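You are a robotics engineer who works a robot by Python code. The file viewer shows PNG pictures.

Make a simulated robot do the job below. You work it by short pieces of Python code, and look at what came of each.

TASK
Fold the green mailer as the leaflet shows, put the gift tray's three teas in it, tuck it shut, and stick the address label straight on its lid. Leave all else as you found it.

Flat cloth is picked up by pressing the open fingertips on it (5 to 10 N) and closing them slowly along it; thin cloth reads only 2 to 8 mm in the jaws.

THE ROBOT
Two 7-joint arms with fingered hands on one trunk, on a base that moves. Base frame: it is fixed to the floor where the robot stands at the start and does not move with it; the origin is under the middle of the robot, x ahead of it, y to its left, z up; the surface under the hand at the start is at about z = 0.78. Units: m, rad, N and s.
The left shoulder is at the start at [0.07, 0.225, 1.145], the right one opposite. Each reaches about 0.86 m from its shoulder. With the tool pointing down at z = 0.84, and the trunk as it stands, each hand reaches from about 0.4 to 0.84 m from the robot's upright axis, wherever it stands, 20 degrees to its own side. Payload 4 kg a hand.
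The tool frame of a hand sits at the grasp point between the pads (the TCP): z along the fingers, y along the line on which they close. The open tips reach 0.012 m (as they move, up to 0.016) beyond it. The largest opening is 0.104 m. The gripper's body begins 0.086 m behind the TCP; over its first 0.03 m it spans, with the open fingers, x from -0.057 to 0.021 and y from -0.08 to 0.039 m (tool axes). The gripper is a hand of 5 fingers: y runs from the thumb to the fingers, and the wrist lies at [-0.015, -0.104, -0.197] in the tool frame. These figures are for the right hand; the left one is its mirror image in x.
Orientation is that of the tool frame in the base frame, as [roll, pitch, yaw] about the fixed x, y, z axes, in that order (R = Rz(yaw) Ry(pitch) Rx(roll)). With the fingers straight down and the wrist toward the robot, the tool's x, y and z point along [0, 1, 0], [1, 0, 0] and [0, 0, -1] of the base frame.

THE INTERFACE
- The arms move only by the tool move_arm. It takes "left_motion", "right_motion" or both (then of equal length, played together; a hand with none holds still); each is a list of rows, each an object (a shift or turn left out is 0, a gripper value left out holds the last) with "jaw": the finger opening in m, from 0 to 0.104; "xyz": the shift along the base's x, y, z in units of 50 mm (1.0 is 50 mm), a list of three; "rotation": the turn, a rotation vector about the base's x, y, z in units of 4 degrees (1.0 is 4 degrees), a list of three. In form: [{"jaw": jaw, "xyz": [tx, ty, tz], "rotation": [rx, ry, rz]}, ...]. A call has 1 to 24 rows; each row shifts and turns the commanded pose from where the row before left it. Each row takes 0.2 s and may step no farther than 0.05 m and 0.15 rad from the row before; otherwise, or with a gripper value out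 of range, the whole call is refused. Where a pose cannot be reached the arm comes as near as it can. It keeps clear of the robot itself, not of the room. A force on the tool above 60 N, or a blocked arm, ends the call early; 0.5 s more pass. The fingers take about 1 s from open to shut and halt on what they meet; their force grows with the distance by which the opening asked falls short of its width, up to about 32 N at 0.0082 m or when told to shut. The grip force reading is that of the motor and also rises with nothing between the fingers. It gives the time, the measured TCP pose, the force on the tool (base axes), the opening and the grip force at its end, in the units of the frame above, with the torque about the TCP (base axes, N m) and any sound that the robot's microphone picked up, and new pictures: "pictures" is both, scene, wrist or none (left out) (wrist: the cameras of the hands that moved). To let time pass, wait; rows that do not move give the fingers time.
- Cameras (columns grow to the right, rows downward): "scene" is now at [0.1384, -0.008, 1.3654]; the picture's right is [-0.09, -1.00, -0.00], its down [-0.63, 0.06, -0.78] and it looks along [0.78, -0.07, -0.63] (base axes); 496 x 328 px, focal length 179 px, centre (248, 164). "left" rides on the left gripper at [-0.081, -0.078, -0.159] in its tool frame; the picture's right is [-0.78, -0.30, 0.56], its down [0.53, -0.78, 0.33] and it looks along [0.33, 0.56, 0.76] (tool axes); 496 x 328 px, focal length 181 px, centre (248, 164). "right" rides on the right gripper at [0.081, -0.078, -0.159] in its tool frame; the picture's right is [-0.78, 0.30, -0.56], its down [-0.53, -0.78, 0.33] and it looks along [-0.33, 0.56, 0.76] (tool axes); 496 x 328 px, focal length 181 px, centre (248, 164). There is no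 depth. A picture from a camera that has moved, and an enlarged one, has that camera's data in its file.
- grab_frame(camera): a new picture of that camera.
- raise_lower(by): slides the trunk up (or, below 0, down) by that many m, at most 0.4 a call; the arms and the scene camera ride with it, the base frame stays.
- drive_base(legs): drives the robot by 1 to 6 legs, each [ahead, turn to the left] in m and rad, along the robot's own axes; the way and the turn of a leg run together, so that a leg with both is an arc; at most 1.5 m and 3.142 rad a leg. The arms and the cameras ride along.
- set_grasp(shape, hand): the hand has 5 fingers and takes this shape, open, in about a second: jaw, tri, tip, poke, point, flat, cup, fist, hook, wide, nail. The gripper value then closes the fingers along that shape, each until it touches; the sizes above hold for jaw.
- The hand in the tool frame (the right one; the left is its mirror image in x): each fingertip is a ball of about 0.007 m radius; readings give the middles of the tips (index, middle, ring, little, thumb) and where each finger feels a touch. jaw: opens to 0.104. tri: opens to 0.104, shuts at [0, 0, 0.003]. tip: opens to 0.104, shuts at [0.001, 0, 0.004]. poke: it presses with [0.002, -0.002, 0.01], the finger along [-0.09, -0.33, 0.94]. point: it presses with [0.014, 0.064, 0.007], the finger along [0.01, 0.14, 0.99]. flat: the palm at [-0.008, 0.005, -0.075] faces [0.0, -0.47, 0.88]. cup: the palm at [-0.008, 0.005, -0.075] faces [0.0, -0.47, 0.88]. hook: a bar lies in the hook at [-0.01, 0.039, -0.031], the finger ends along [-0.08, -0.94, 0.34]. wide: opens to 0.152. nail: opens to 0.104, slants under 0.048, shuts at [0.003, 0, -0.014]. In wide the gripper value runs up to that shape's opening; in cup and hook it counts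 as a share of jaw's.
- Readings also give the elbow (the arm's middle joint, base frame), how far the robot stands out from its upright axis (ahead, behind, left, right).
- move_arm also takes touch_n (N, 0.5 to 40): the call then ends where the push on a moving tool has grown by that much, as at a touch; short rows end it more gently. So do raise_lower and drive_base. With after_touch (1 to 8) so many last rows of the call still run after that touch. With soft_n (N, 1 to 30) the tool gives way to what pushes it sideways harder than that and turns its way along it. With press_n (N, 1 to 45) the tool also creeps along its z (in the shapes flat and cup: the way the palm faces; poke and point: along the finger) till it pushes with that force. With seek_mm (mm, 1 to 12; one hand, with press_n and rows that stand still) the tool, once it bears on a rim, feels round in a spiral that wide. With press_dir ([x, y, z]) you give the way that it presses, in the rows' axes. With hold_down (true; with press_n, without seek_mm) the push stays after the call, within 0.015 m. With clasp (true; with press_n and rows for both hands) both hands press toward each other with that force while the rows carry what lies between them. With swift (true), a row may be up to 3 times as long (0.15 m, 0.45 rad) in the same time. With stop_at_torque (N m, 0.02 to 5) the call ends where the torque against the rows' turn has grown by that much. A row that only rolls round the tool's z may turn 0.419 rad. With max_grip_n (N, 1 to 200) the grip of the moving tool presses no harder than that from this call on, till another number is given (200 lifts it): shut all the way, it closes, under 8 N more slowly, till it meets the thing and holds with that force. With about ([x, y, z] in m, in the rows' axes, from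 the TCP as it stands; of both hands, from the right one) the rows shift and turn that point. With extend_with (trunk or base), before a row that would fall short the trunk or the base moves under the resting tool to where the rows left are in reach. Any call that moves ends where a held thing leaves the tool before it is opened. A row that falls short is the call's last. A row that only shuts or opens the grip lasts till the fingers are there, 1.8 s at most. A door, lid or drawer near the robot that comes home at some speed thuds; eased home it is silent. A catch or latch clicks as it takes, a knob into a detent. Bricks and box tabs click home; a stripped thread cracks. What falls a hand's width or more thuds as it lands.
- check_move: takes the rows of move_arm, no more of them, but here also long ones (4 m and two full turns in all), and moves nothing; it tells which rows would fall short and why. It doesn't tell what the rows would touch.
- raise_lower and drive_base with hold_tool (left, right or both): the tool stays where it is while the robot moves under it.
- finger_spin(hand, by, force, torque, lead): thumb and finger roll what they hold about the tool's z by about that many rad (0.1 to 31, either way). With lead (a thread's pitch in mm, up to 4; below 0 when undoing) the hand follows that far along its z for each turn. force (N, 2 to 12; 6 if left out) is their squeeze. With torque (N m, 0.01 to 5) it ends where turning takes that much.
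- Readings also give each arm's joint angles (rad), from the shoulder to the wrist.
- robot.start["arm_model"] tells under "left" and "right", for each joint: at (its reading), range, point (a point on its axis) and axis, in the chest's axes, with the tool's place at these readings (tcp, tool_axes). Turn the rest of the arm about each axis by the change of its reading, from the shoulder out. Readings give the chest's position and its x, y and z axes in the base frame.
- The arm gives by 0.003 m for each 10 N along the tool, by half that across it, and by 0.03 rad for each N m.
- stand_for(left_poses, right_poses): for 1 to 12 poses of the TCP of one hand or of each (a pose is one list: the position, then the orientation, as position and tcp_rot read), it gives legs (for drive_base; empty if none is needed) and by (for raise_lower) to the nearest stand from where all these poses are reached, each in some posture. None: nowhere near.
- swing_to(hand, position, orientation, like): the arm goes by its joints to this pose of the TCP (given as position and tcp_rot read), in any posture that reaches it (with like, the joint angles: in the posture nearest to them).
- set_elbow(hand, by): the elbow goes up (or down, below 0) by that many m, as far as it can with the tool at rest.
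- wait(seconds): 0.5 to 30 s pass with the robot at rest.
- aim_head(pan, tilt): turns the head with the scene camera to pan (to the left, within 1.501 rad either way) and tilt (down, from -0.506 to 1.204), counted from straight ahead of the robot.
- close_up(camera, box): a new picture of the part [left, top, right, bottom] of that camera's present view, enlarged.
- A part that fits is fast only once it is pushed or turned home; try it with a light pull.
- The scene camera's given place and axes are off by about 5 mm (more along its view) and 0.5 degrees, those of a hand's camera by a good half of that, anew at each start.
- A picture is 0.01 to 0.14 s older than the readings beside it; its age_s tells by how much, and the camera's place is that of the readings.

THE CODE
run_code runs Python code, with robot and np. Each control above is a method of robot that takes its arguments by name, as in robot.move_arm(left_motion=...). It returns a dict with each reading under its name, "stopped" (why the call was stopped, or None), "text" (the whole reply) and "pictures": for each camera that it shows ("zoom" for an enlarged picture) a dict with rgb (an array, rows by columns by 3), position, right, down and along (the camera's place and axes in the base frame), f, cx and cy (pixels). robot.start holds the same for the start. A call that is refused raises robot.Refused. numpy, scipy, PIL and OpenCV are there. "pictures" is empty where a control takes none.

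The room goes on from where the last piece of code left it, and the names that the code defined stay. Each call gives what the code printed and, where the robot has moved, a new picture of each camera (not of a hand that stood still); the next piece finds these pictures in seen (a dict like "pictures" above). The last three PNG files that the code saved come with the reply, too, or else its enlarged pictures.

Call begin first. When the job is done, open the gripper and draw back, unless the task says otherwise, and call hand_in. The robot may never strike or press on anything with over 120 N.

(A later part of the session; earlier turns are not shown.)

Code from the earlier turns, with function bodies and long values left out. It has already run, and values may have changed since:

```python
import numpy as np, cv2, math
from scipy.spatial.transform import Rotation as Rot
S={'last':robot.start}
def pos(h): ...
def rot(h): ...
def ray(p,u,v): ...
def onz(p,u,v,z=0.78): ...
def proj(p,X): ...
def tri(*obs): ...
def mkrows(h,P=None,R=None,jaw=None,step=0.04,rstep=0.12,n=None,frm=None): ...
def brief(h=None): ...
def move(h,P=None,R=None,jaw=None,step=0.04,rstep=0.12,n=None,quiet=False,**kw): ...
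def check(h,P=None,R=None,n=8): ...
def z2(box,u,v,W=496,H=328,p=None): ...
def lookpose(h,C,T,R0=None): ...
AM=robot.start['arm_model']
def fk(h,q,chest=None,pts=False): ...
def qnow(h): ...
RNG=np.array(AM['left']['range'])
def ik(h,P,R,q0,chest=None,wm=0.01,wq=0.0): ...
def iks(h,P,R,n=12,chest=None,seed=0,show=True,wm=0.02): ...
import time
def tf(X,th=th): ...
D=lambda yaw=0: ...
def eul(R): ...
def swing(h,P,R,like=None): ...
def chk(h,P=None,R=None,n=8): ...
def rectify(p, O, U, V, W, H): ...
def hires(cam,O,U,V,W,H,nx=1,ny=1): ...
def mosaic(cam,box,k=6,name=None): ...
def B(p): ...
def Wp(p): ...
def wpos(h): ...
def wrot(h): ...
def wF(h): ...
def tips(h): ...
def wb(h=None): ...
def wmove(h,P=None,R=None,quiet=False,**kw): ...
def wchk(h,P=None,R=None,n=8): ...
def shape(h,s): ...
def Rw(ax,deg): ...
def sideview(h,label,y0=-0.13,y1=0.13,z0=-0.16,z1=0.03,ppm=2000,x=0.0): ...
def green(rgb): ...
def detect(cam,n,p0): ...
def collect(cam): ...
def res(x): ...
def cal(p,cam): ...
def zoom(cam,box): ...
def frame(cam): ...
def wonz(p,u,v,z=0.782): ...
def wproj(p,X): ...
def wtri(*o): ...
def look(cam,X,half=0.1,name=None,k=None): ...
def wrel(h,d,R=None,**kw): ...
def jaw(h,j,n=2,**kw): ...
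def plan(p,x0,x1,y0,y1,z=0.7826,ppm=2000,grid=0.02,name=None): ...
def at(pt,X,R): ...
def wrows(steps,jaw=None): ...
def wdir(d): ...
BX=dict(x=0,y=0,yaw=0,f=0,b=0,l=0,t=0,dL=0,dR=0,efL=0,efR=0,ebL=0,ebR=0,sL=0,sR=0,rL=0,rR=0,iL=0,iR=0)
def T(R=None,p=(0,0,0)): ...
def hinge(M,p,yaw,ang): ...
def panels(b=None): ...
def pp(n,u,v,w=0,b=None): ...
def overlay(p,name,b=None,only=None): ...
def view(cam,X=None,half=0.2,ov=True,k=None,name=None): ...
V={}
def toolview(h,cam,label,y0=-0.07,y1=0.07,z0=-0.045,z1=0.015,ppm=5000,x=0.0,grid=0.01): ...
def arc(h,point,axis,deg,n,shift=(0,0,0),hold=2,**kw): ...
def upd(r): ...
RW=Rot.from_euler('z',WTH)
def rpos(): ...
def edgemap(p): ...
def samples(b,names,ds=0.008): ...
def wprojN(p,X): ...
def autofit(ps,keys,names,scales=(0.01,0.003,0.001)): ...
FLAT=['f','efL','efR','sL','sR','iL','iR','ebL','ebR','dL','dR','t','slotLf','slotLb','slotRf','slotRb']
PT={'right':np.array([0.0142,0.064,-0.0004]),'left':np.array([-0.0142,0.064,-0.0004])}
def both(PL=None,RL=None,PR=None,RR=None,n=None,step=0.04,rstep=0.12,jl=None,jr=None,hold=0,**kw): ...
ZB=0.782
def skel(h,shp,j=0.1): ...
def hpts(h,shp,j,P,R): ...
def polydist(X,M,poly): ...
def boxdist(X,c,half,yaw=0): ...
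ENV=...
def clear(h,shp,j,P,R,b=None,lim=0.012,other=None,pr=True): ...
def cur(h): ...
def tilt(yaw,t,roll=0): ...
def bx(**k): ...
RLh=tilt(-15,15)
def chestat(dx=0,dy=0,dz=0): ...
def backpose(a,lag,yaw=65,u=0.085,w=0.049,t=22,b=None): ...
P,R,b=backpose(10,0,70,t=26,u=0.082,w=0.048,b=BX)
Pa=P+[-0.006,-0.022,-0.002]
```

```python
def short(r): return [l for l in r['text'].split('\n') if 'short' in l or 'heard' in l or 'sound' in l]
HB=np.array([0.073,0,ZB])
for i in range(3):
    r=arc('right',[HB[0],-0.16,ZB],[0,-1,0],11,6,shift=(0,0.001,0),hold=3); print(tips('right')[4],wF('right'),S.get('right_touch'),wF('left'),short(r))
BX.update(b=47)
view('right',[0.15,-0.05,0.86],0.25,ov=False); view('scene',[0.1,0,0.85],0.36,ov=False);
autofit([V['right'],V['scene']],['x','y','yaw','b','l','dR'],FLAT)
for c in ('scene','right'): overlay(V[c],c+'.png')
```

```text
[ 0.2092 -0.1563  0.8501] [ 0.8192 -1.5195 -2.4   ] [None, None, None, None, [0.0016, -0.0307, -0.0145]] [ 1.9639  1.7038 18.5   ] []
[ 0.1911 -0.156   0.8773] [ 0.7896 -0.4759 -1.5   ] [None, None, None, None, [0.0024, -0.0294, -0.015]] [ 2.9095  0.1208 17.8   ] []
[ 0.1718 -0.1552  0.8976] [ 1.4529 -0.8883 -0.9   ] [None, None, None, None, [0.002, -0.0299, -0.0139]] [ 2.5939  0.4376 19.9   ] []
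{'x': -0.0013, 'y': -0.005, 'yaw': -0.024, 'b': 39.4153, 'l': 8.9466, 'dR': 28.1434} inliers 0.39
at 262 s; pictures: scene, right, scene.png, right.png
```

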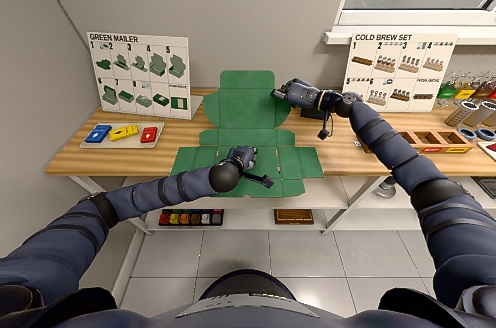

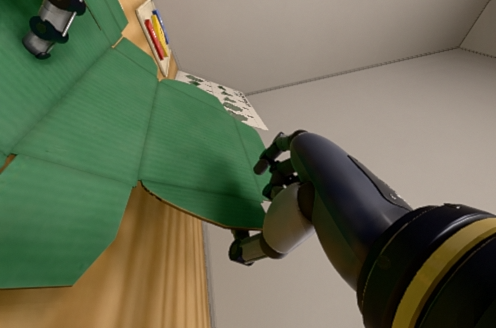

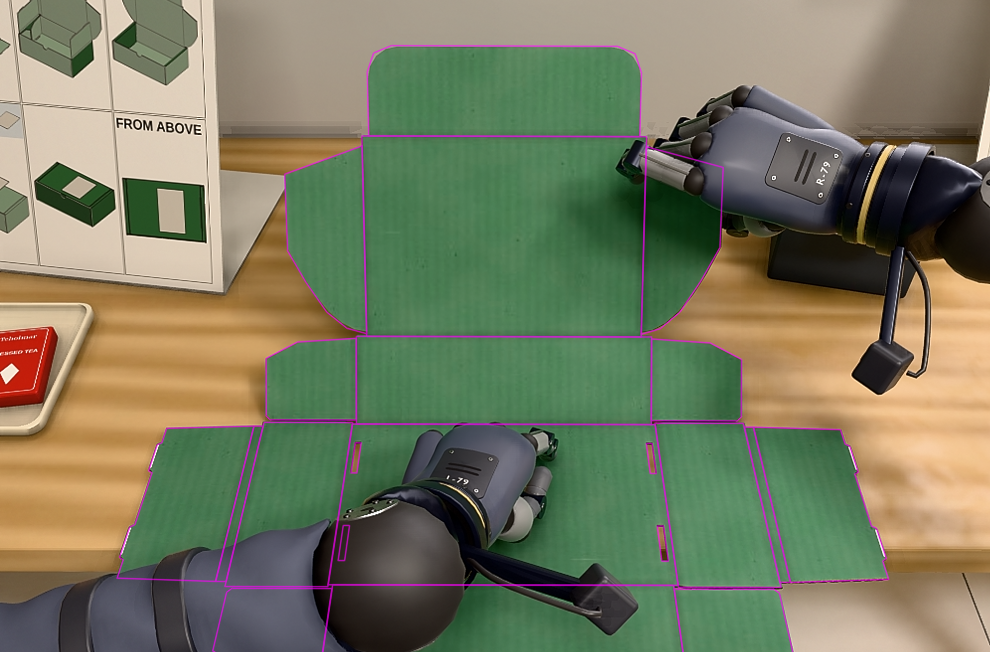

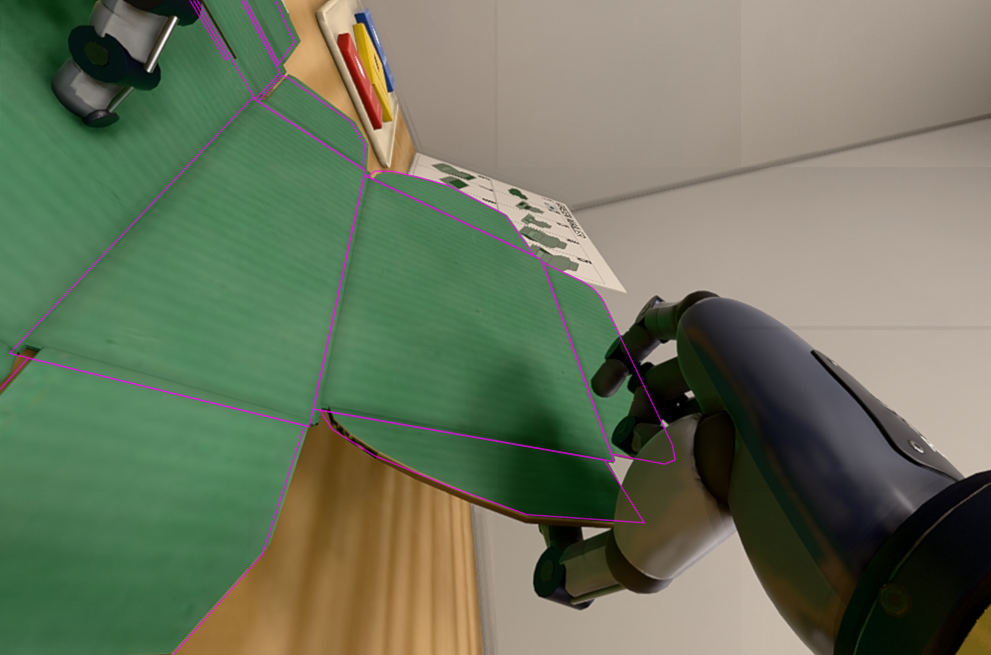

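```python
for i in range(3):
    r=arc('right',[HB[0],-0.16,ZB],[0,-1,0],12,6,shift=(0,0.001,0),hold=3); print(tips('right')[4],wF('right'),S.get('right_touch'),wF('left'),short(r),qnow('right'))
BX.update(b=74,l=10,dR=35)
view('right',[0.1,-0.05,0.88],0.25,ov=False); view('scene',[0.08,0,0.88],0.36,ov=False);view('left',[0.08,0,0.88],0.3,ov=False);
autofit([V['right'],V['scene'],V['left']],['x','y','yaw','b','l','dR'],FLAT)
for c in ('scene','right','left'): overlay(V[c],c+'.png')
```

```text
[ 0.1471 -0.153   0.9145] [ 1.4825 -1.9319 -0.4   ] [None, None, None, None, [0.0019, -0.0303, -0.0138]] [ 3.1321  0.7212 18.4   ] [] [ 0.813  0.696 -0.714  1.553  2.072 -0.527 -1.904]
[ 0.1184 -0.1515  0.9241] [ 1.8635 -1.1737 -0.4   ] [None, None, None, None, [0.0025, -0.0301, -0.0139]] [ 1.7389 -0.1615 18.8   ] [] [ 0.641  0.691 -0.572  1.691  2.114 -0.494 -2.161]
[ 0.0877 -0.1523  0.9314] [ 1.2951 -0.7299 -0.2   ] [None, None, None, None, [0.001, -0.0292, -0.0131]] [ 3.6684  0.0561 16.5   ] [] [ 0.452  0.634 -0.408  1.796  2.168 -0.532 -2.464]
{'x': -0.001, 'y': -0.0047, 'yaw': 0.0135, 'b': 73.2851, 'l': 6.7613, 'dR': 39.5973} inliers 0.32
at 267 s; pictures: scene, right, left, scene.png, right.png, left.png
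```

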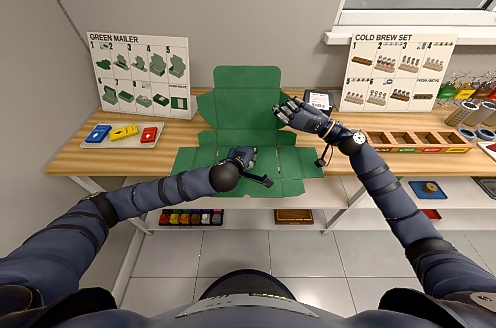

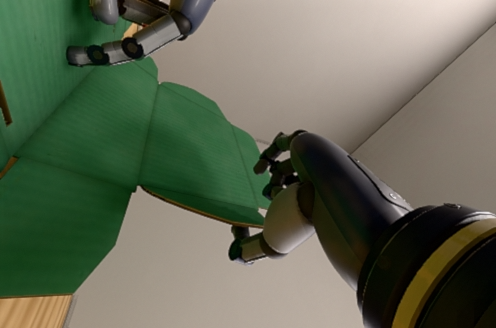

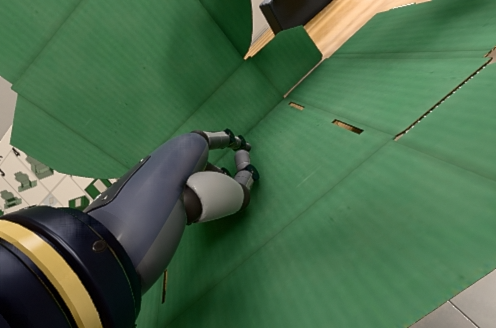

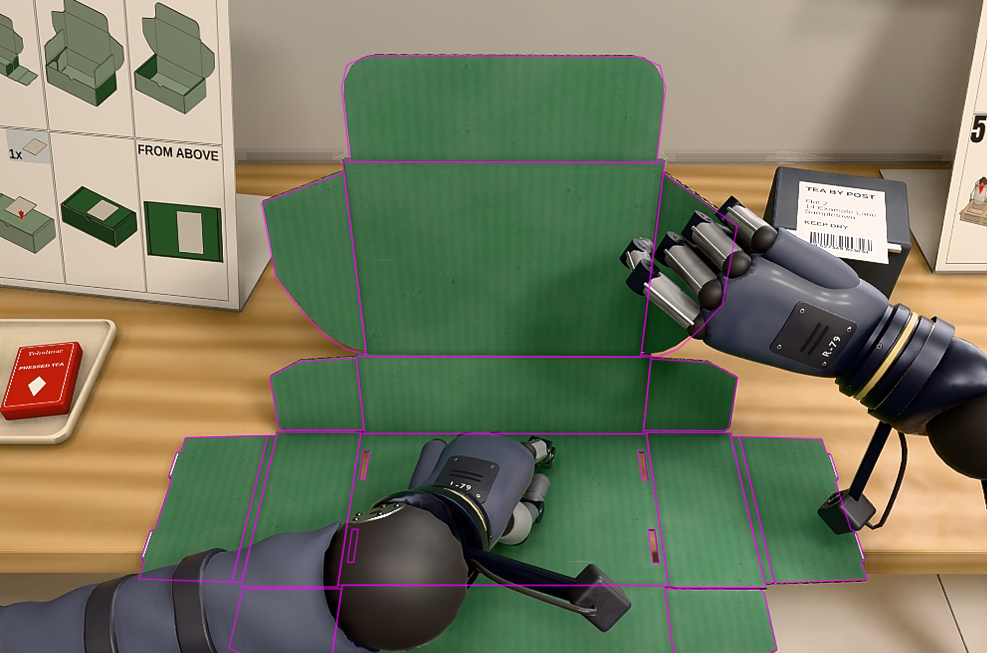

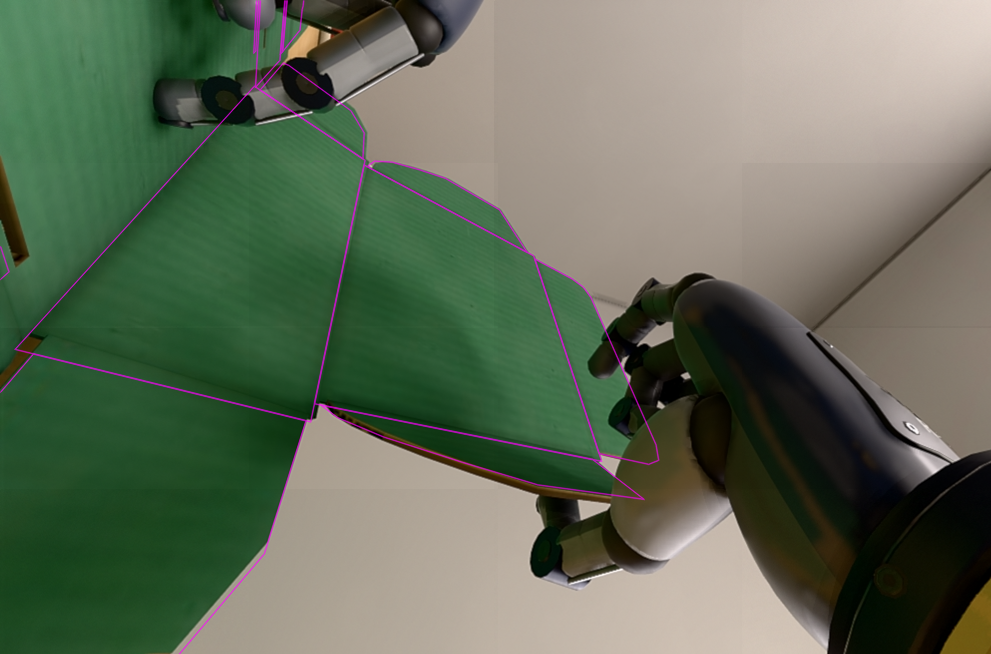

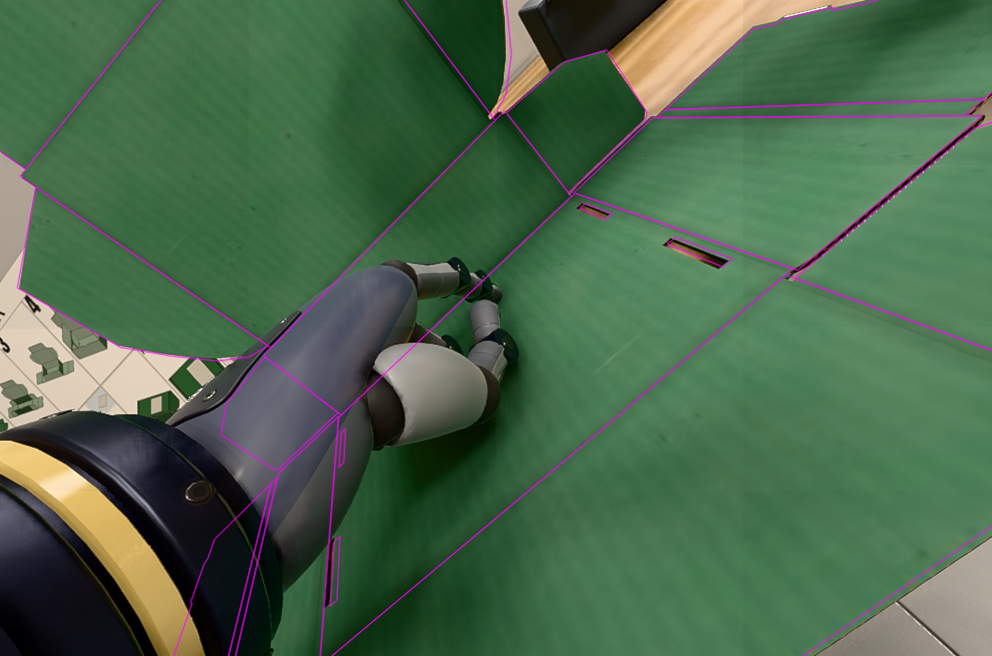

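```python
for i in range(3):
    r=arc('right',[HB[0],-0.16,ZB],[0,1,0],10,5,shift=(0,-0.002,0),hold=3); print(tips('right')[4],wF('right'),S.get('right_touch'))
    if S.get('right_touch') is None: break
BX.update(b=55,l=0,dR=15)
def fit(keys,cams=('scene','right','left'),X=(0.05,0,0.86),half=0.33,names=None,show=None):
    ps=[view(c,X,half,ov=False) for c in cams]
    if keys: autofit(ps,keys,names or FLAT)
    for c in (cams if show is None else show): overlay(V[c],c+'.png')
fit(['b','l','dR'])
```

```text
[ 0.1132 -0.1516  0.9269] [ 1.8006 -0.9838 -0.2   ] [None, None, None, None, [0.0023, -0.0306, -0.014]]
[ 0.1356 -0.1545  0.9188] [ 0.8217 -0.2546 -0.2   ] [None, None, None, None, [0.0017, -0.029, -0.0153]]
[ 0.1597 -0.1561  0.9061] [ 0.2515 -0.7594 -0.2   ] [None, None, None, None, [0.0007, -0.0291, -0.0143]]
{'b': 51.0838, 'l': -0.5448, 'dR': 29.6175} inliers 0.38
at 273 s; pictures: scene, right, left, scene.png, right.png, left.png
```

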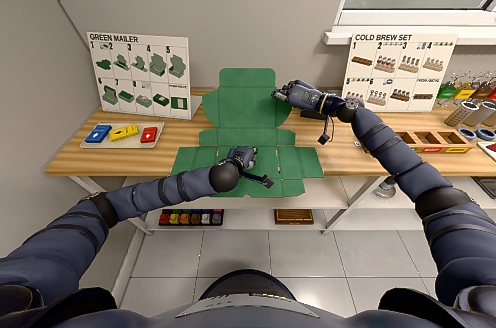

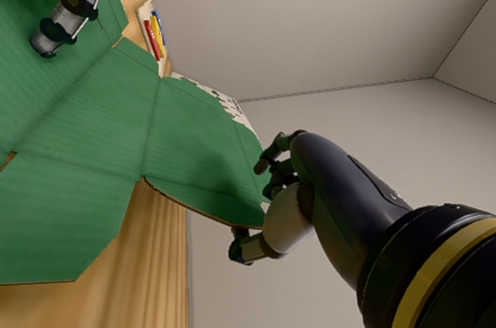

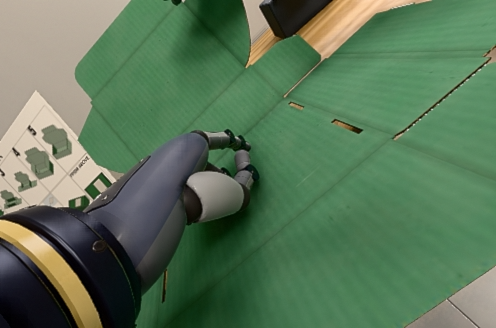

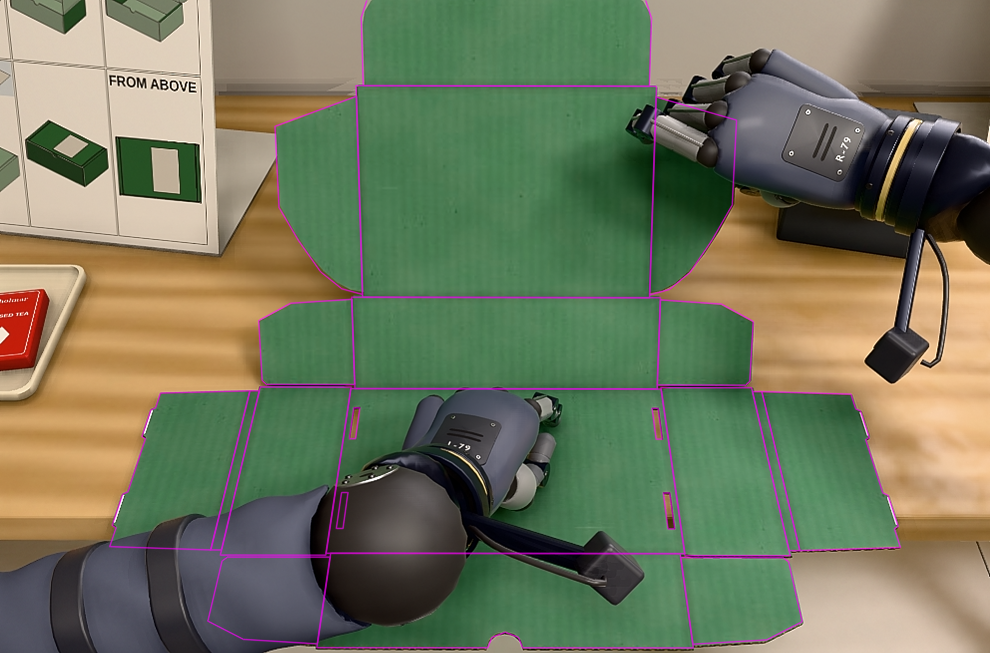

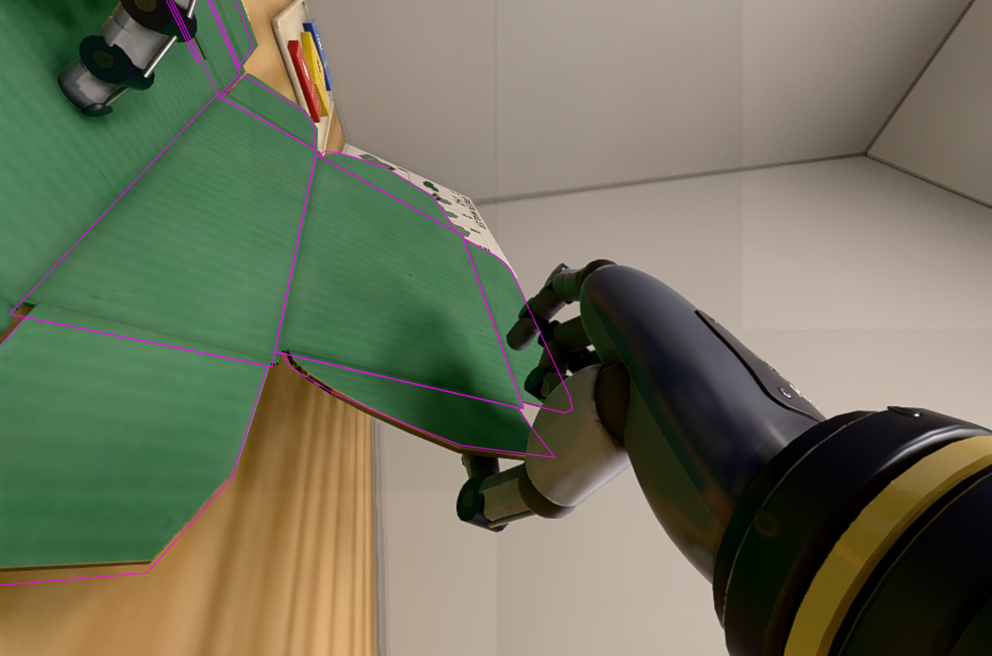

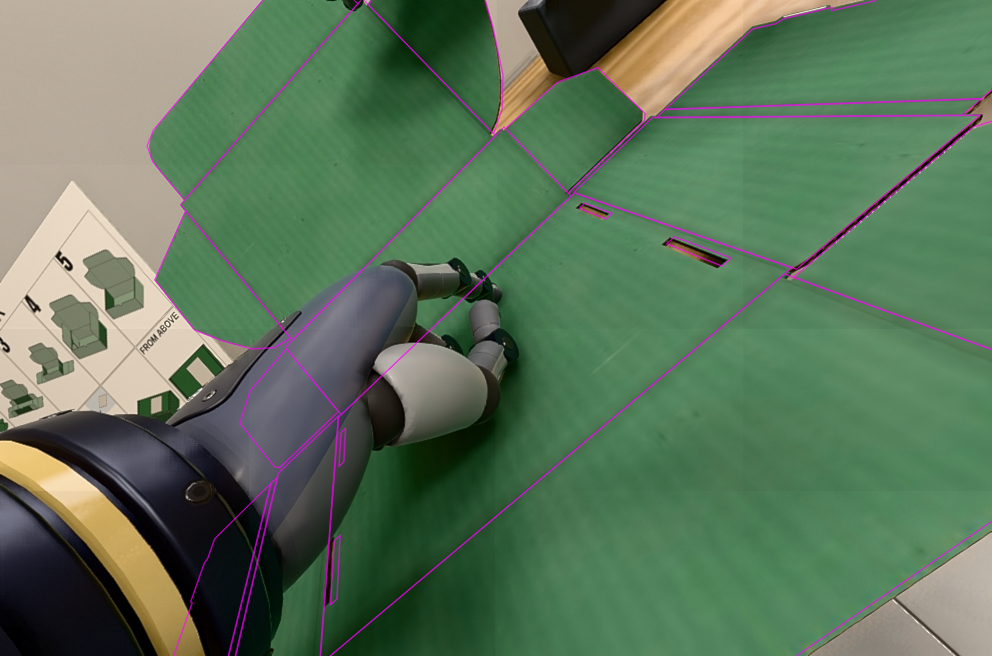

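```python
r=arc('right',[HB[0],-0.16,ZB],[0,1,0],10,5,shift=(0,-0.002,0),hold=3); print(S.get('right_touch'))
wrel('right',[0,-0.03,0.0],step=0.008); wmove('right',[0.12,-0.25,0.95],tilt(70,20))
BX.update(b=45,l=-1,dR=22)
fit(['b','l','dR'],show=['right'])
AX={h:[np.array(a)/np.linalg.norm(a) for a in AM[h]['axis']] for h in('left','right')}; APT={h:np.array(AM[h]['point']) for h in AX}
def rodr(a,t):
    K=np.array([[0,-a[2],a[1]],[a[2],0,-a[0]],[-a[1],a[0],0]]); return np.eye(3)+math.sin(t)*K+(1-math.cos(t))*K@K
def wchest(dx=0,dy=0,dz=0): return (Wp(S['chest position'])+[dx,dy,dz],RW.inv().as_matrix()@np.array(S['chest axes']).T)
def ffk(h,q,ch):
    m=AM[h]; Rt=ch[1].copy(); t=ch[0].copy(); PP=[];AA=[]
    for i in range(7):
        a=AX[h][i];p=APT[h][i]; PP.append(Rt@p+t);AA.append(Rt@a)
        Ri=rodr(a,q[i]-m['at'][i]); t=Rt@(p-Ri@p)+t; Rt=Rt@Ri
    return Rt@np.array(m['tcp'])+t,Rt@np.array(m['tool_axes']).T,np.array(PP),np.array(AA)
def fik(h,P,R,q0=None,ch=None,it=40):
    ch=wchest() if ch is None else ch; q=np.array(qnow(h) if q0 is None else q0,float); Rm=R.as_matrix(); lo,hi=RNG[:,0]+0.03,RNG[:,1]-0.03; mid=(lo+hi)/2;half=(hi-lo)/2
    for k in range(it):
        p,r,PP,AA=ffk(h,q,ch); e=np.r_[P-p,0.25*Rot.from_matrix(Rm@r.T).as_rotvec()]
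        if np.linalg.norm(e)<3e-4: break
        J=np.vstack([np.cross(AA,p-PP).T,0.25*AA.T]); s_=(q-mid)/half; w=1/(1+20*np.abs(s_)**8)
        Jp=(J*w).T@np.linalg.inv((J*w)@J.T+3e-4*np.eye(6)); dq=Jp@e+(np.eye(7)-Jp@J)@(-0.1*s_**7)
        q=np.clip(q+dq*min(1,0.4/np.abs(dq).max()),lo,hi)
    return q,np.linalg.norm(e),PP
_HP={}
def hp(h,shp,j):
    k=(h,shp,round(j,3))
    if k not in _HP: _HP[k]=hpts(h,shp,j,np.zeros(3),Rot.identity())
    return _HP[k]
def armpts(PP):
    X=np.vstack([np.linspace(PP[3],PP[5],9),np.linspace(PP[1],PP[3],8)[2:]]); return X,np.r_[np.full(9,0.045),np.full(6,0.055)]
def otherpts(h,shp=None,j=None,P=None,R=None,q=None):
    if shp is None: _,shp,j,P,R=cur(h); q=qnow(h)
    X,Rr,N=hp(h,shp,j); X=R.apply(X)+P
    if q is None: q=fik(h,P,R)[0]
    A,ar=armpts(ffk(h,q,wchest())[2]); return np.vstack([X[::2],A]),np.r_[Rr[::2],ar]
def minclear(h,shp,j,P,R,b,allow=(),oth=None,PP=None,detail=False,skip=()):
    X,Rr,N=hp(h,shp,j); X=R.apply(X)+P
    if PP is not None:
        A,ar=armpts(PP); X=np.vstack([X,A]);Rr=np.r_[Rr,ar];N=np.r_[N,['arm']*len(ar)]
    best=[];pen=0
    big=np.isin(N,['wrist','flange','cam','arm'])*0.008
    def note(k,d):
        d=d-Rr-big
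        for n,kk in allow:
            if kk==k: d=np.where(N==n,d+0.02 if True else d,d) if False else np.where(N==n,np.where(d<-0.003,d+0.003,1),d)
        i=d.argmin(); best.append((d[i],N[i],k))
    for k,(M,poly) in (b if isinstance(b,list) else panels(b).items()):
        if not k.startswith('slot') and k not in skip: note(k,polydist(X,M,poly)[0])
    for k,e in ENV.items():
        if k not in skip: note(k,boxdist(X,*e))
    if oth is not None: note('OTHER',(np.linalg.norm(X[:,None]-oth[0][None],axis=2)-oth[1][None]).min(1)-0.01)
    best.sort(key=lambda t:t[0])
    return best[:4] if detail else best[0][0]
def evalpath(h,shp,j,poses,allow=(),oth=None,ch=None,q0=None,pr=True,skip=()):
    q=qnow(h) if q0 is None else q0; worst=1
    for P,R,b in poses:
        q,e,PP=fik(h,P,R,q,ch); d=minclear(h,shp,j,P,R,b,allow,oth,PP,True,skip); mg=np.minimum(q-RNG[:,0],RNG[:,1]-q).min()
        worst=min(worst,d[0][0],0.03-e*10,mg*0.1)
        if pr: print(np.round(P,3),'q',np.round(q,2),'e %.4f'%e,[('%s-%s %.0f'%(n,k,v*1000)) for v,n,k in d])
    return worst
oth=otherpts('left'); out=[]
t0=time.time()
for shp,pt,fn in (('point',PT['right'],'index'),('flat',np.array([-0.011,0.102,-0.015]),'middle')):
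  for yaw in (75,90,105):
    for t in (10,25):
      for r0,r1 in ((0,0),(20,20),(40,40),(20,60),(40,70)):
        for u in (0.03,0.05):
            poses=[]
            for a in (45,70,95,122):
                b=bx(b=a,l=2); R=Rw('y',-(r0+(r1-r0)*(a-45)/77))*tilt(yaw,t); poses.append((at(pt,pp('l',u,-0.098,-0.009,b),R),R,b))
            out.append((evalpath('right',shp,0.1,poses,[(fn,'l'),(fn,'dR')],oth,pr=False),shp,yaw,t,r0,r1,u))
out.sort(reverse=True); print(time.time()-t0); print(*out[:10],sep='\n')
```

```text
None
right Wp [ 0.1864 -0.1561  0.9017] y [-0.04  0.85  0.53] z [ 0.68  0.41 -0.6 ] F [-0.   0.4  0.7] gap 0.0541 g 0.0 nail q [ 0.98  0.67 -0.81  1.26  2.13 -0.72 -1.74]
t 276.2 stopped: None ['left_touch: [[-0.0136, 0.062, 0.0036], -, -, -, -]']
right Wp [ 0.1209 -0.2505  0.9473] y [0.33 0.88 0.34] z [ 0.12  0.32 -0.94] F [ 0.7 -0.3  0. ] gap 0.0541 g 0.0 nail q [ 1.36  0.82 -1.06  1.12  2.1  -1.26 -1.02]
t 278.2 stopped: None ['left_touch: [[-0.0135, 0.0613, 0.0033], -, -, -, -]']
{'b': 39.27, 'l': -1.3331, 'dR': 23.6714} inliers 0.48
12.02539849281311
(np.float64(-0.004645770311802171), 'point', 75, 25, 0, 0, 0.05)
(np.float64(-0.004645770311802184), 'point', 75, 25, 0, 0, 0.03)
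(np.float64(-0.006956201589412854), 'flat', 75, 25, 40, 40, 0.05)
(np.float64(-0.007126009431300409), 'flat', 75, 10, 20, 60, 0.03)
(np.float64(-0.0071723367406599705), 'flat', 75, 25, 20, 60, 0.03)
(np.float64(-0.0073012768168627395), 'flat', 105, 25, 40, 70, 0.05)
(np.float64(-0.007301276816862746), 'flat', 105, 25, 40, 70, 0.03)
(np.float64(-0.007655817128609324), 'flat', 75, 25, 20, 60, 0.05)
(np.float64(-0.007666171746895048), 'flat', 105, 25, 40, 40, 0.05)
(np.float64(-0.007666171746895063), 'flat', 105, 25, 40, 40, 0.03)
at 278 s; pictures: scene, right, left, scene.png, left.png, right.png
```

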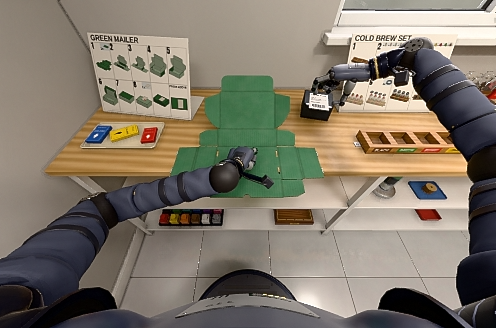

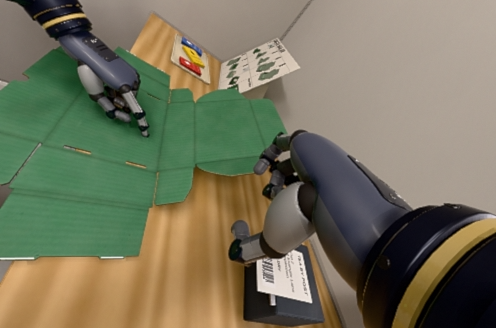

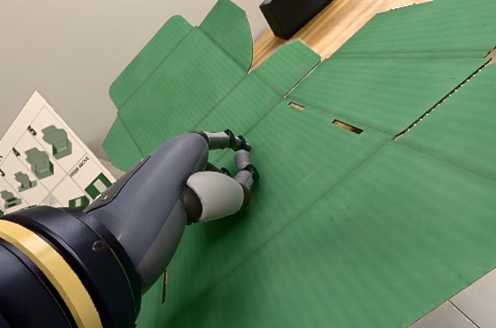

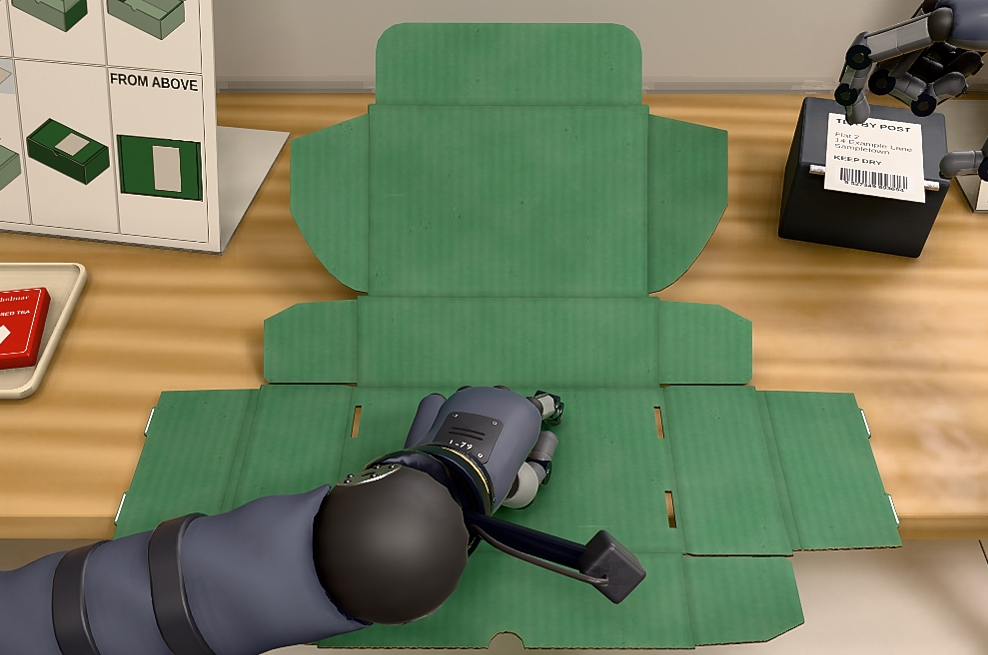

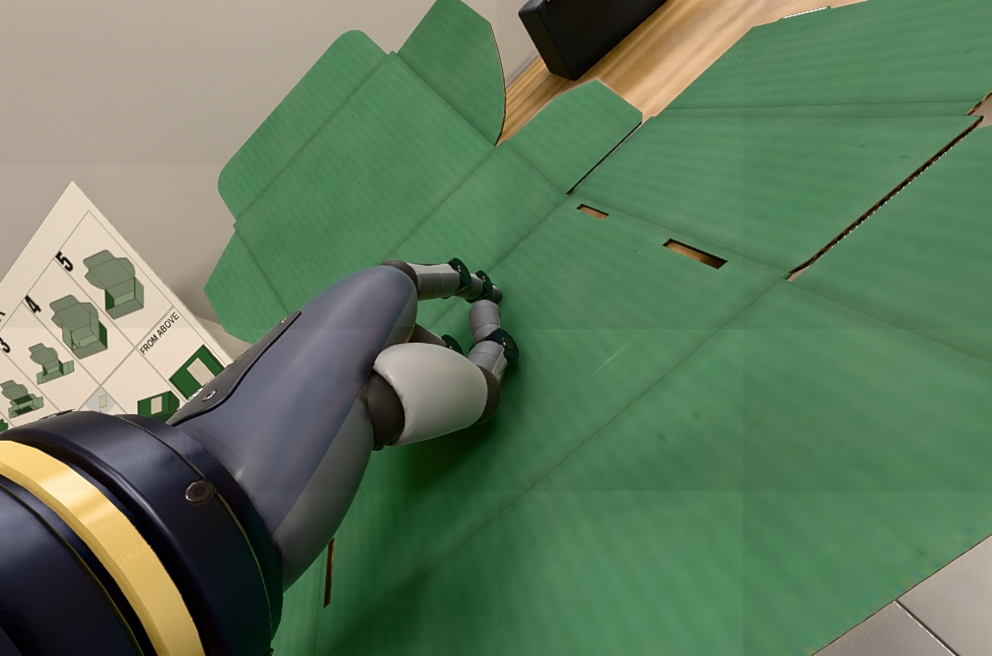

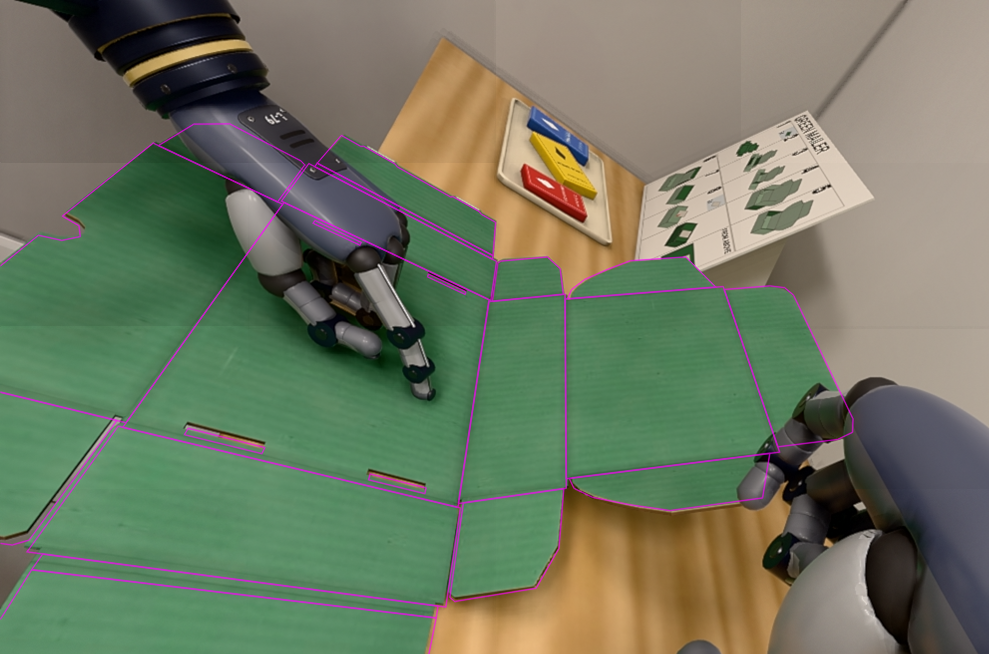

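```python
def lidpath(shp,pt,yaw,t,r0,r1,u,yy=-0.098,As=(39,55,70,95,122,135)):
    poses=[]
    for a in As:
        b=bx(b=a,l=2 if a>40 else -1); R=Rw('y',-(r0+(r1-r0)*(a-39)/83))*tilt(yaw,t); poses.append((at(pt,pp('l',u,yy,-0.009,b),R),R,b))
    return poses
FM={'right':np.array([-0.011,0.102,-0.015]),'left':np.array([0.011,0.102,-0.015])}
evalpath('right','point',0.1,lidpath('point',PT['right'],90,25,30,40,0.04),[('index','l'),('index','dR')],oth);print()
evalpath('right','flat',0.1,lidpath('flat',FM['right'],90,20,30,40,0.05,-0.09),[('index','l'),('middle','l'),('index','dR')],oth);print()
evalpath('right','point',0.1,lidpath('point',PT['right'],80,25,30,40,0.142),[('index','l'),('index','t')],oth);print()
```

```text
[ 0.188 -0.16   0.825] q [ 1.15  0.46 -0.89  0.73  2.09 -1.22 -1.97] e 0.0001 ['ring-dR -10', 'index-l -3', 'thumb-ebR 33', 'index-b 33']
[ 0.167 -0.161  0.85 ] q [ 1.1   0.57 -0.87  0.98  2.07 -1.15 -1.86] e 0.0002 ['middle-dR -9', 'index-l -4', 'index-b 33', 'thumb-ebR 36']
[ 0.144 -0.161  0.865] q [ 1.05  0.66 -0.85  1.17  2.05 -1.1  -1.79] e 0.0001 ['palm-dR -9', 'index-l -4', 'index-b 33', 'index-ebR 37']
[ 0.099 -0.161  0.876] q [ 0.94  0.79 -0.81  1.46  2.04 -0.99 -1.71] e 0.0002 ['index-dR -4', 'index-l -3', 'index-b 33', 'index-ebR 37']
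[ 0.051 -0.161  0.865] q [ 0.8   0.91 -0.77  1.69  2.03 -0.87 -1.72] e 0.0001 ['thumb-dR 8', 'thumb-l 24', 'index-b 33', 'index-ebR 37']
[ 0.031 -0.161  0.852] q [ 0.71  0.95 -0.74  1.77  2.03 -0.82 -1.75] e 0.0001 ['thumb-dR 10', 'thumb-l 25', 'index-b 33', 'index-ebR 37']

[ 0.185 -0.185  0.8  ] q [ 1.12  0.52 -0.95  0.79  2.07 -1.16 -1.95] e 0.0002 ['middle-dR -10', 'middle-l -3', 'thumb-ebR 3', 'index-b 22']
[ 0.163 -0.185  0.827] q [ 1.08  0.64 -0.93  1.04  2.05 -1.09 -1.84] e 0.0002 ['middle-dR -10', 'index-l -3', 'thumb-ebR 18', 'index-b 24']
[ 0.138 -0.185  0.843] q [ 1.04  0.73 -0.91  1.23  2.03 -1.03 -1.77] e 0.0001 ['middle-dR -8', 'middle-l -2', 'index-b 27', 'thumb-ebR 29']
[ 0.09  -0.185  0.854] q [ 0.94  0.88 -0.88  1.52  2.02 -0.92 -1.7 ] e 0.0002 ['index-dR -7', 'middle-l -0', 'index-b 34', 'index-ebR 37']
[ 0.04  -0.185  0.841] q [ 0.78  1.01 -0.84  1.75  2.01 -0.78 -1.71] e 0.0002 ['index-dR -5', 'ring-l 21', 'middle-b 43', 'index-ebR 46']
[ 0.019 -0.185  0.826] q [ 0.69  1.06 -0.81  1.82  2.01 -0.72 -1.76] e 0.0001 ['index-dR -5', 'ring-l 21', 'middle-b 43', 'ring-ebR 48']

[ 0.26  -0.162  0.883] q [ 1.36  0.23 -0.63  0.23  1.89 -1.26 -2.05] e 0.0065 ['index-l -3', 'index-t -2', 'index-dR -1', 'thumb-disp 59']
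[ 0.214 -0.162  0.93 ] q [ 1.17  0.45 -0.62  0.87  1.86 -1.18 -1.69] e 0.0000 ['index-l -3', 'index-t -2', 'index-dR 2', 'thumb-disp 113']
[ 0.167 -0.162  0.957] q [ 1.06  0.59 -0.6   1.23  1.84 -1.12 -1.51] e 0.0000 ['index-t -2', 'index-l -1', 'index-dR 2', 'thumb-ebR 132']
[ 0.078 -0.162  0.971] q [ 0.87  0.8  -0.53  1.69  1.83 -0.99 -1.32] e 0.0000 ['index-t -1', 'index-dR 4', 'thumb-l 23', 'index-b 134']
[-0.014 -0.162  0.943] q [ 0.53  1.01 -0.39  2.07  1.85 -0.79 -1.3 ] e 0.0000 ['index-dR 4', 'thumb-l 24', 'thumb-t 28', 'index-OTHER 106']
[-0.051 -0.162  0.915] q [ 0.3   1.09 -0.3   2.19  1.87 -0.67 -1.39] e 0.0002 ['index-dR 4', 'thumb-l 24', 'thumb-t 28', 'index-OTHER 63']
at 278 s; pictures: none, as the robot has not moved
```

```python
from scipy.optimize import minimize
def optpath(fn,x0,sig,iters=300,seed=0,pr=True):
    rs=np.random.RandomState(seed); x=np.array(x0,float); sig=np.array(sig,float); best=fn(x); s_=1
    for i in range(iters):
        y=x+sig*s_*rs.randn(len(x))*(rs.rand(len(x))<0.6); v=fn(y)
        if v>best: x,best=y,v
        if i%50==49: s_*=0.7
    if pr: print(np.round(x,3),round(best,4))
    return x
def lp(x,shp='point',As=(39,60,90,125)):
    pt=PT['right'] if shp=='point' else FM['right']; poses=[]
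    for a in As:
        k=min(1,(a-39)/86); b=bx(b=a,l=3 if a>40 else -1); R=Rw('y',-(x[2]+(x[5]-x[2])*k))*tilt(x[0]+(x[3]-x[0])*k,x[1]+(x[4]-x[1])*k)
        poses.append((at(pt,pp('l',np.clip(x[6],0.02,0.08),-0.097,-0.009,b),R),R,b))
    return poses
al=[('index','l'),('middle','l')]
t0=time.time()
for shp in ('point','flat'):
    x=optpath(lambda x:evalpath('right',shp,0.1,lp(x,shp),al,oth,pr=False),[80,45 if shp=='point' else 25,10,90,35,20,0.06],[10,8,15,10,8,15,0.015],200)
    evalpath('right',shp,0.1,lp(x,shp,(39,50,60,75,90,110,125,140)),al,oth); S['x'+shp]=x
print(time.time()-t0)
```

```text
[ 28.981  30.826  12.855 119.385   2.151  19.278  -0.001] -0.0045
[ 0.114 -0.141  0.788] q [ 1.37  0.85 -1.95  1.76  2.44  0.58 -1.06] e 0.0009 ['index-dR -3', 'index-l -3', 'middle-ebR 1', 'thumb-b 5']
[ 0.109 -0.149  0.807] q [ 1.43  0.92 -1.91  1.73  2.33  0.26 -1.02] e 0.0003 ['index-l -4', 'index-dR -3', 'middle-ebR 7', 'thumb-b 12']
[ 0.105 -0.156  0.822] q [ 1.36  0.96 -1.71  1.67  2.2  -0.07 -1.01] e 0.0001 ['index-dR -5', 'index-l -4', 'middle-ebR 11', 'index-b 14']
[ 0.099 -0.163  0.841] q [ 1.3   0.93 -1.47  1.56  2.18 -0.51 -1.16] e 0.0001 ['palm-dR -10', 'index-l -5', 'index-b 14', 'index-ebR 20']
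[ 0.091 -0.165  0.856] q [ 1.37  0.86 -1.43  1.45  2.16 -0.84 -1.29] e 0.0001 ['index-dR -4', 'index-l -1', 'index-b 14', 'index-ebR 20']
[ 0.08  -0.16   0.868] q [ 1.48  0.74 -1.47  1.35  2.11 -1.14 -1.46] e 0.0001 ['index-dR 4', 'index-b 14', 'index-ebR 20', 'thumb-l 22']
[ 0.072 -0.15   0.87 ] q [ 1.55  0.66 -1.52  1.33  2.04 -1.28 -1.58] e 0.0000 ['index-dR 4', 'index-b 13', 'index-ebR 20', 'thumb-l 27']
[ 0.053 -0.15   0.856] q [ 1.53  0.71 -1.53  1.43  2.02 -1.24 -1.55] e 0.0000 ['index-dR 4', 'index-b 13', 'index-ebR 20', 'thumb-l 31']
[ 87.326  29.499  48.761 119.513  64.151  79.187   0.103] -0.0019
[ 0.231 -0.182  0.813] q [ 1.14  0.28 -0.37  0.32  1.81 -1.35 -2.53] e 0.0023 ['middle-dR -2', 'cam-table -1', 'ring-l 2', 'flange-disp 9']
[ 0.221 -0.178  0.842] q [ 1.16  0.28 -0.27  0.35  1.71 -1.47 -2.56] e 0.0020 ['middle-dR -1', 'ring-l 7', 'cam-table 20', 'cam-rack 23']
[ 0.21  -0.174  0.862] q [ 1.19  0.28 -0.29  0.37  1.72 -1.55 -2.6 ] e 0.0022 ['middle-dR -0', 'ring-l 10', 'cam-rack 19', 'thumb-ebR 27']
[ 0.188 -0.166  0.885] q [ 1.19  0.32 -0.42  0.47  1.84 -1.63 -2.63] e 0.0017 ['index-dR 0', 'ring-l 14', 'cam-rack 26', 'thumb-ebR 32']
[ 0.16  -0.157  0.899] q [ 1.18  0.38 -0.56  0.62  1.96 -1.68 -2.64] e 0.0014 ['index-dR -1', 'ring-l 18', 'thumb-ebR 36', 'cam-rack 39']
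[ 0.12  -0.144  0.902] q [ 1.16  0.46 -0.7   0.82  2.05 -1.72 -2.65] e 0.0012 ['index-dR -1', 'ring-l 22', 'thumb-ebR 39', 'ring-t 54']
[ 0.09  -0.134  0.893] q [ 1.15  0.5  -0.79  0.96  2.07 -1.73 -2.67] e 0.0012 ['index-dR -2', 'ring-l 23', 'thumb-ebR 39', 'middle-t 58']
[ 0.061 -0.134  0.868] q [ 1.01  0.56 -0.71  1.14  2.04 -1.69 -2.63] e 0.0009 ['index-dR -5', 'ring-l 24', 'thumb-ebR 36', 'cam-rack 50']
65.48621582984924
at 278 s; pictures: none, as the robot has not moved
```

```python
def cornerpose(a,l=5,u=0.151,w=-0.011):
    b=bx(b=a,l=l); R=Rw('y',-(25+(a-39)*0.35))*tilt(78,38); return at(PT['right'],pp('l',u,-0.091,w,b),R),R,b
evalpath('right','point',0.1,[cornerpose(39,-1.3,w=-0.016)]+[cornerpose(a,12) for a in (50,70,90,110,125,135)],[('index','t')],oth)
shape('right','point')
P,R,b=cornerpose(39,-1.3,w=-0.018)
Pa=P+[0,-0.03,0.0]
evalpath('right','point',0.1,[(Pa+[-0.05,-0.04,0.04],R,b),(Pa+[-0.02,-0.02,0.02],R,b),(Pa,R,b)],[],oth)
if wchk('right',P,R):
    wmove('right',Pa+[-0.05,-0.04,0.04],R);wmove('right',Pa,R,step=0.02); wmove('right',P,R,step=0.008)
fit([],cams=('scene','right'))
```

```text
[ 0.274 -0.148  0.869] q [ 1.3   0.2  -0.45  0.17  1.92 -1.29 -2.1 ] e 0.0368 ['index-t -4', 'index-l 1', 'index-dR 8', 'flange-disp 34']
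[ 0.219 -0.148  0.928] q [ 1.18  0.32 -0.42  0.6   1.91 -1.33 -1.88] e 0.0001 ['index-t -4', 'index-l 3', 'thumb-dR 8', 'flange-disp 98']
[ 0.154 -0.148  0.963] q [ 0.92  0.48 -0.34  1.21  1.91 -1.21 -1.67] e 0.0001 ['index-t -5', 'index-l 4', 'thumb-dR 8', 'arm-table 124']
[ 0.082 -0.148  0.972] q [ 0.69  0.58 -0.25  1.6   1.91 -1.11 -1.62] e 0.0002 ['index-t -2', 'index-l 4', 'thumb-dR 9', 'thumb-ebR 132']
[ 0.012 -0.148  0.956] q [ 0.42  0.63 -0.11  1.9   1.92 -1.04 -1.7 ] e 0.0000 ['index-l 4', 'thumb-dR 11', 'thumb-t 22', 'cam-iR 115']
[-0.034 -0.148  0.928] q [ 0.19  0.61 -0.    2.04  1.94 -1.02 -1.85] e 0.0002 ['index-l 4', 'thumb-dR 13', 'thumb-t 22', 'index-OTHER 68']
[-0.059 -0.148  0.903] q [ 0.04  0.56  0.07  2.09  1.94 -1.05 -1.99] e 0.0001 ['index-l 4', 'index-dR 14', 'thumb-t 22', 'index-OTHER 37']
[ 0.225 -0.218  0.908] q [ 1.33  0.34 -0.46  0.21  1.95 -1.48 -2.04] e 0.0093 ['index-dR 20', 'index-l 64', 'index-t 68', 'cam-rack 71']
[ 0.255 -0.198  0.888] q [ 1.32  0.28 -0.34  0.17  1.82 -1.4  -2.08] e 0.0286 ['index-dR 14', 'index-l 30', 'index-t 34', 'thumb-disp 47']
[ 0.275 -0.178  0.868] q [ 1.28  0.23 -0.26  0.19  1.74 -1.33 -2.1 ] e 0.0421 ['index-l 16', 'index-dR 17', 'index-t 19', 'thumb-disp 29']
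right hand would fall short: row 6, 7, 8 (row 6: the arm is stretched; short by 0.014 m and 0.035 rad; no clear posture reaches the last pose from here; it does with the base 0.1 m ahead and 0.0 to the left; it does with the tool turned by [-0.332, -0.105, -0.384] rad about the base axes; with extend_with the robot looks for a place from which the rows are in reach)
at 280 s; pictures: scene, right, scene.png, right.png
```

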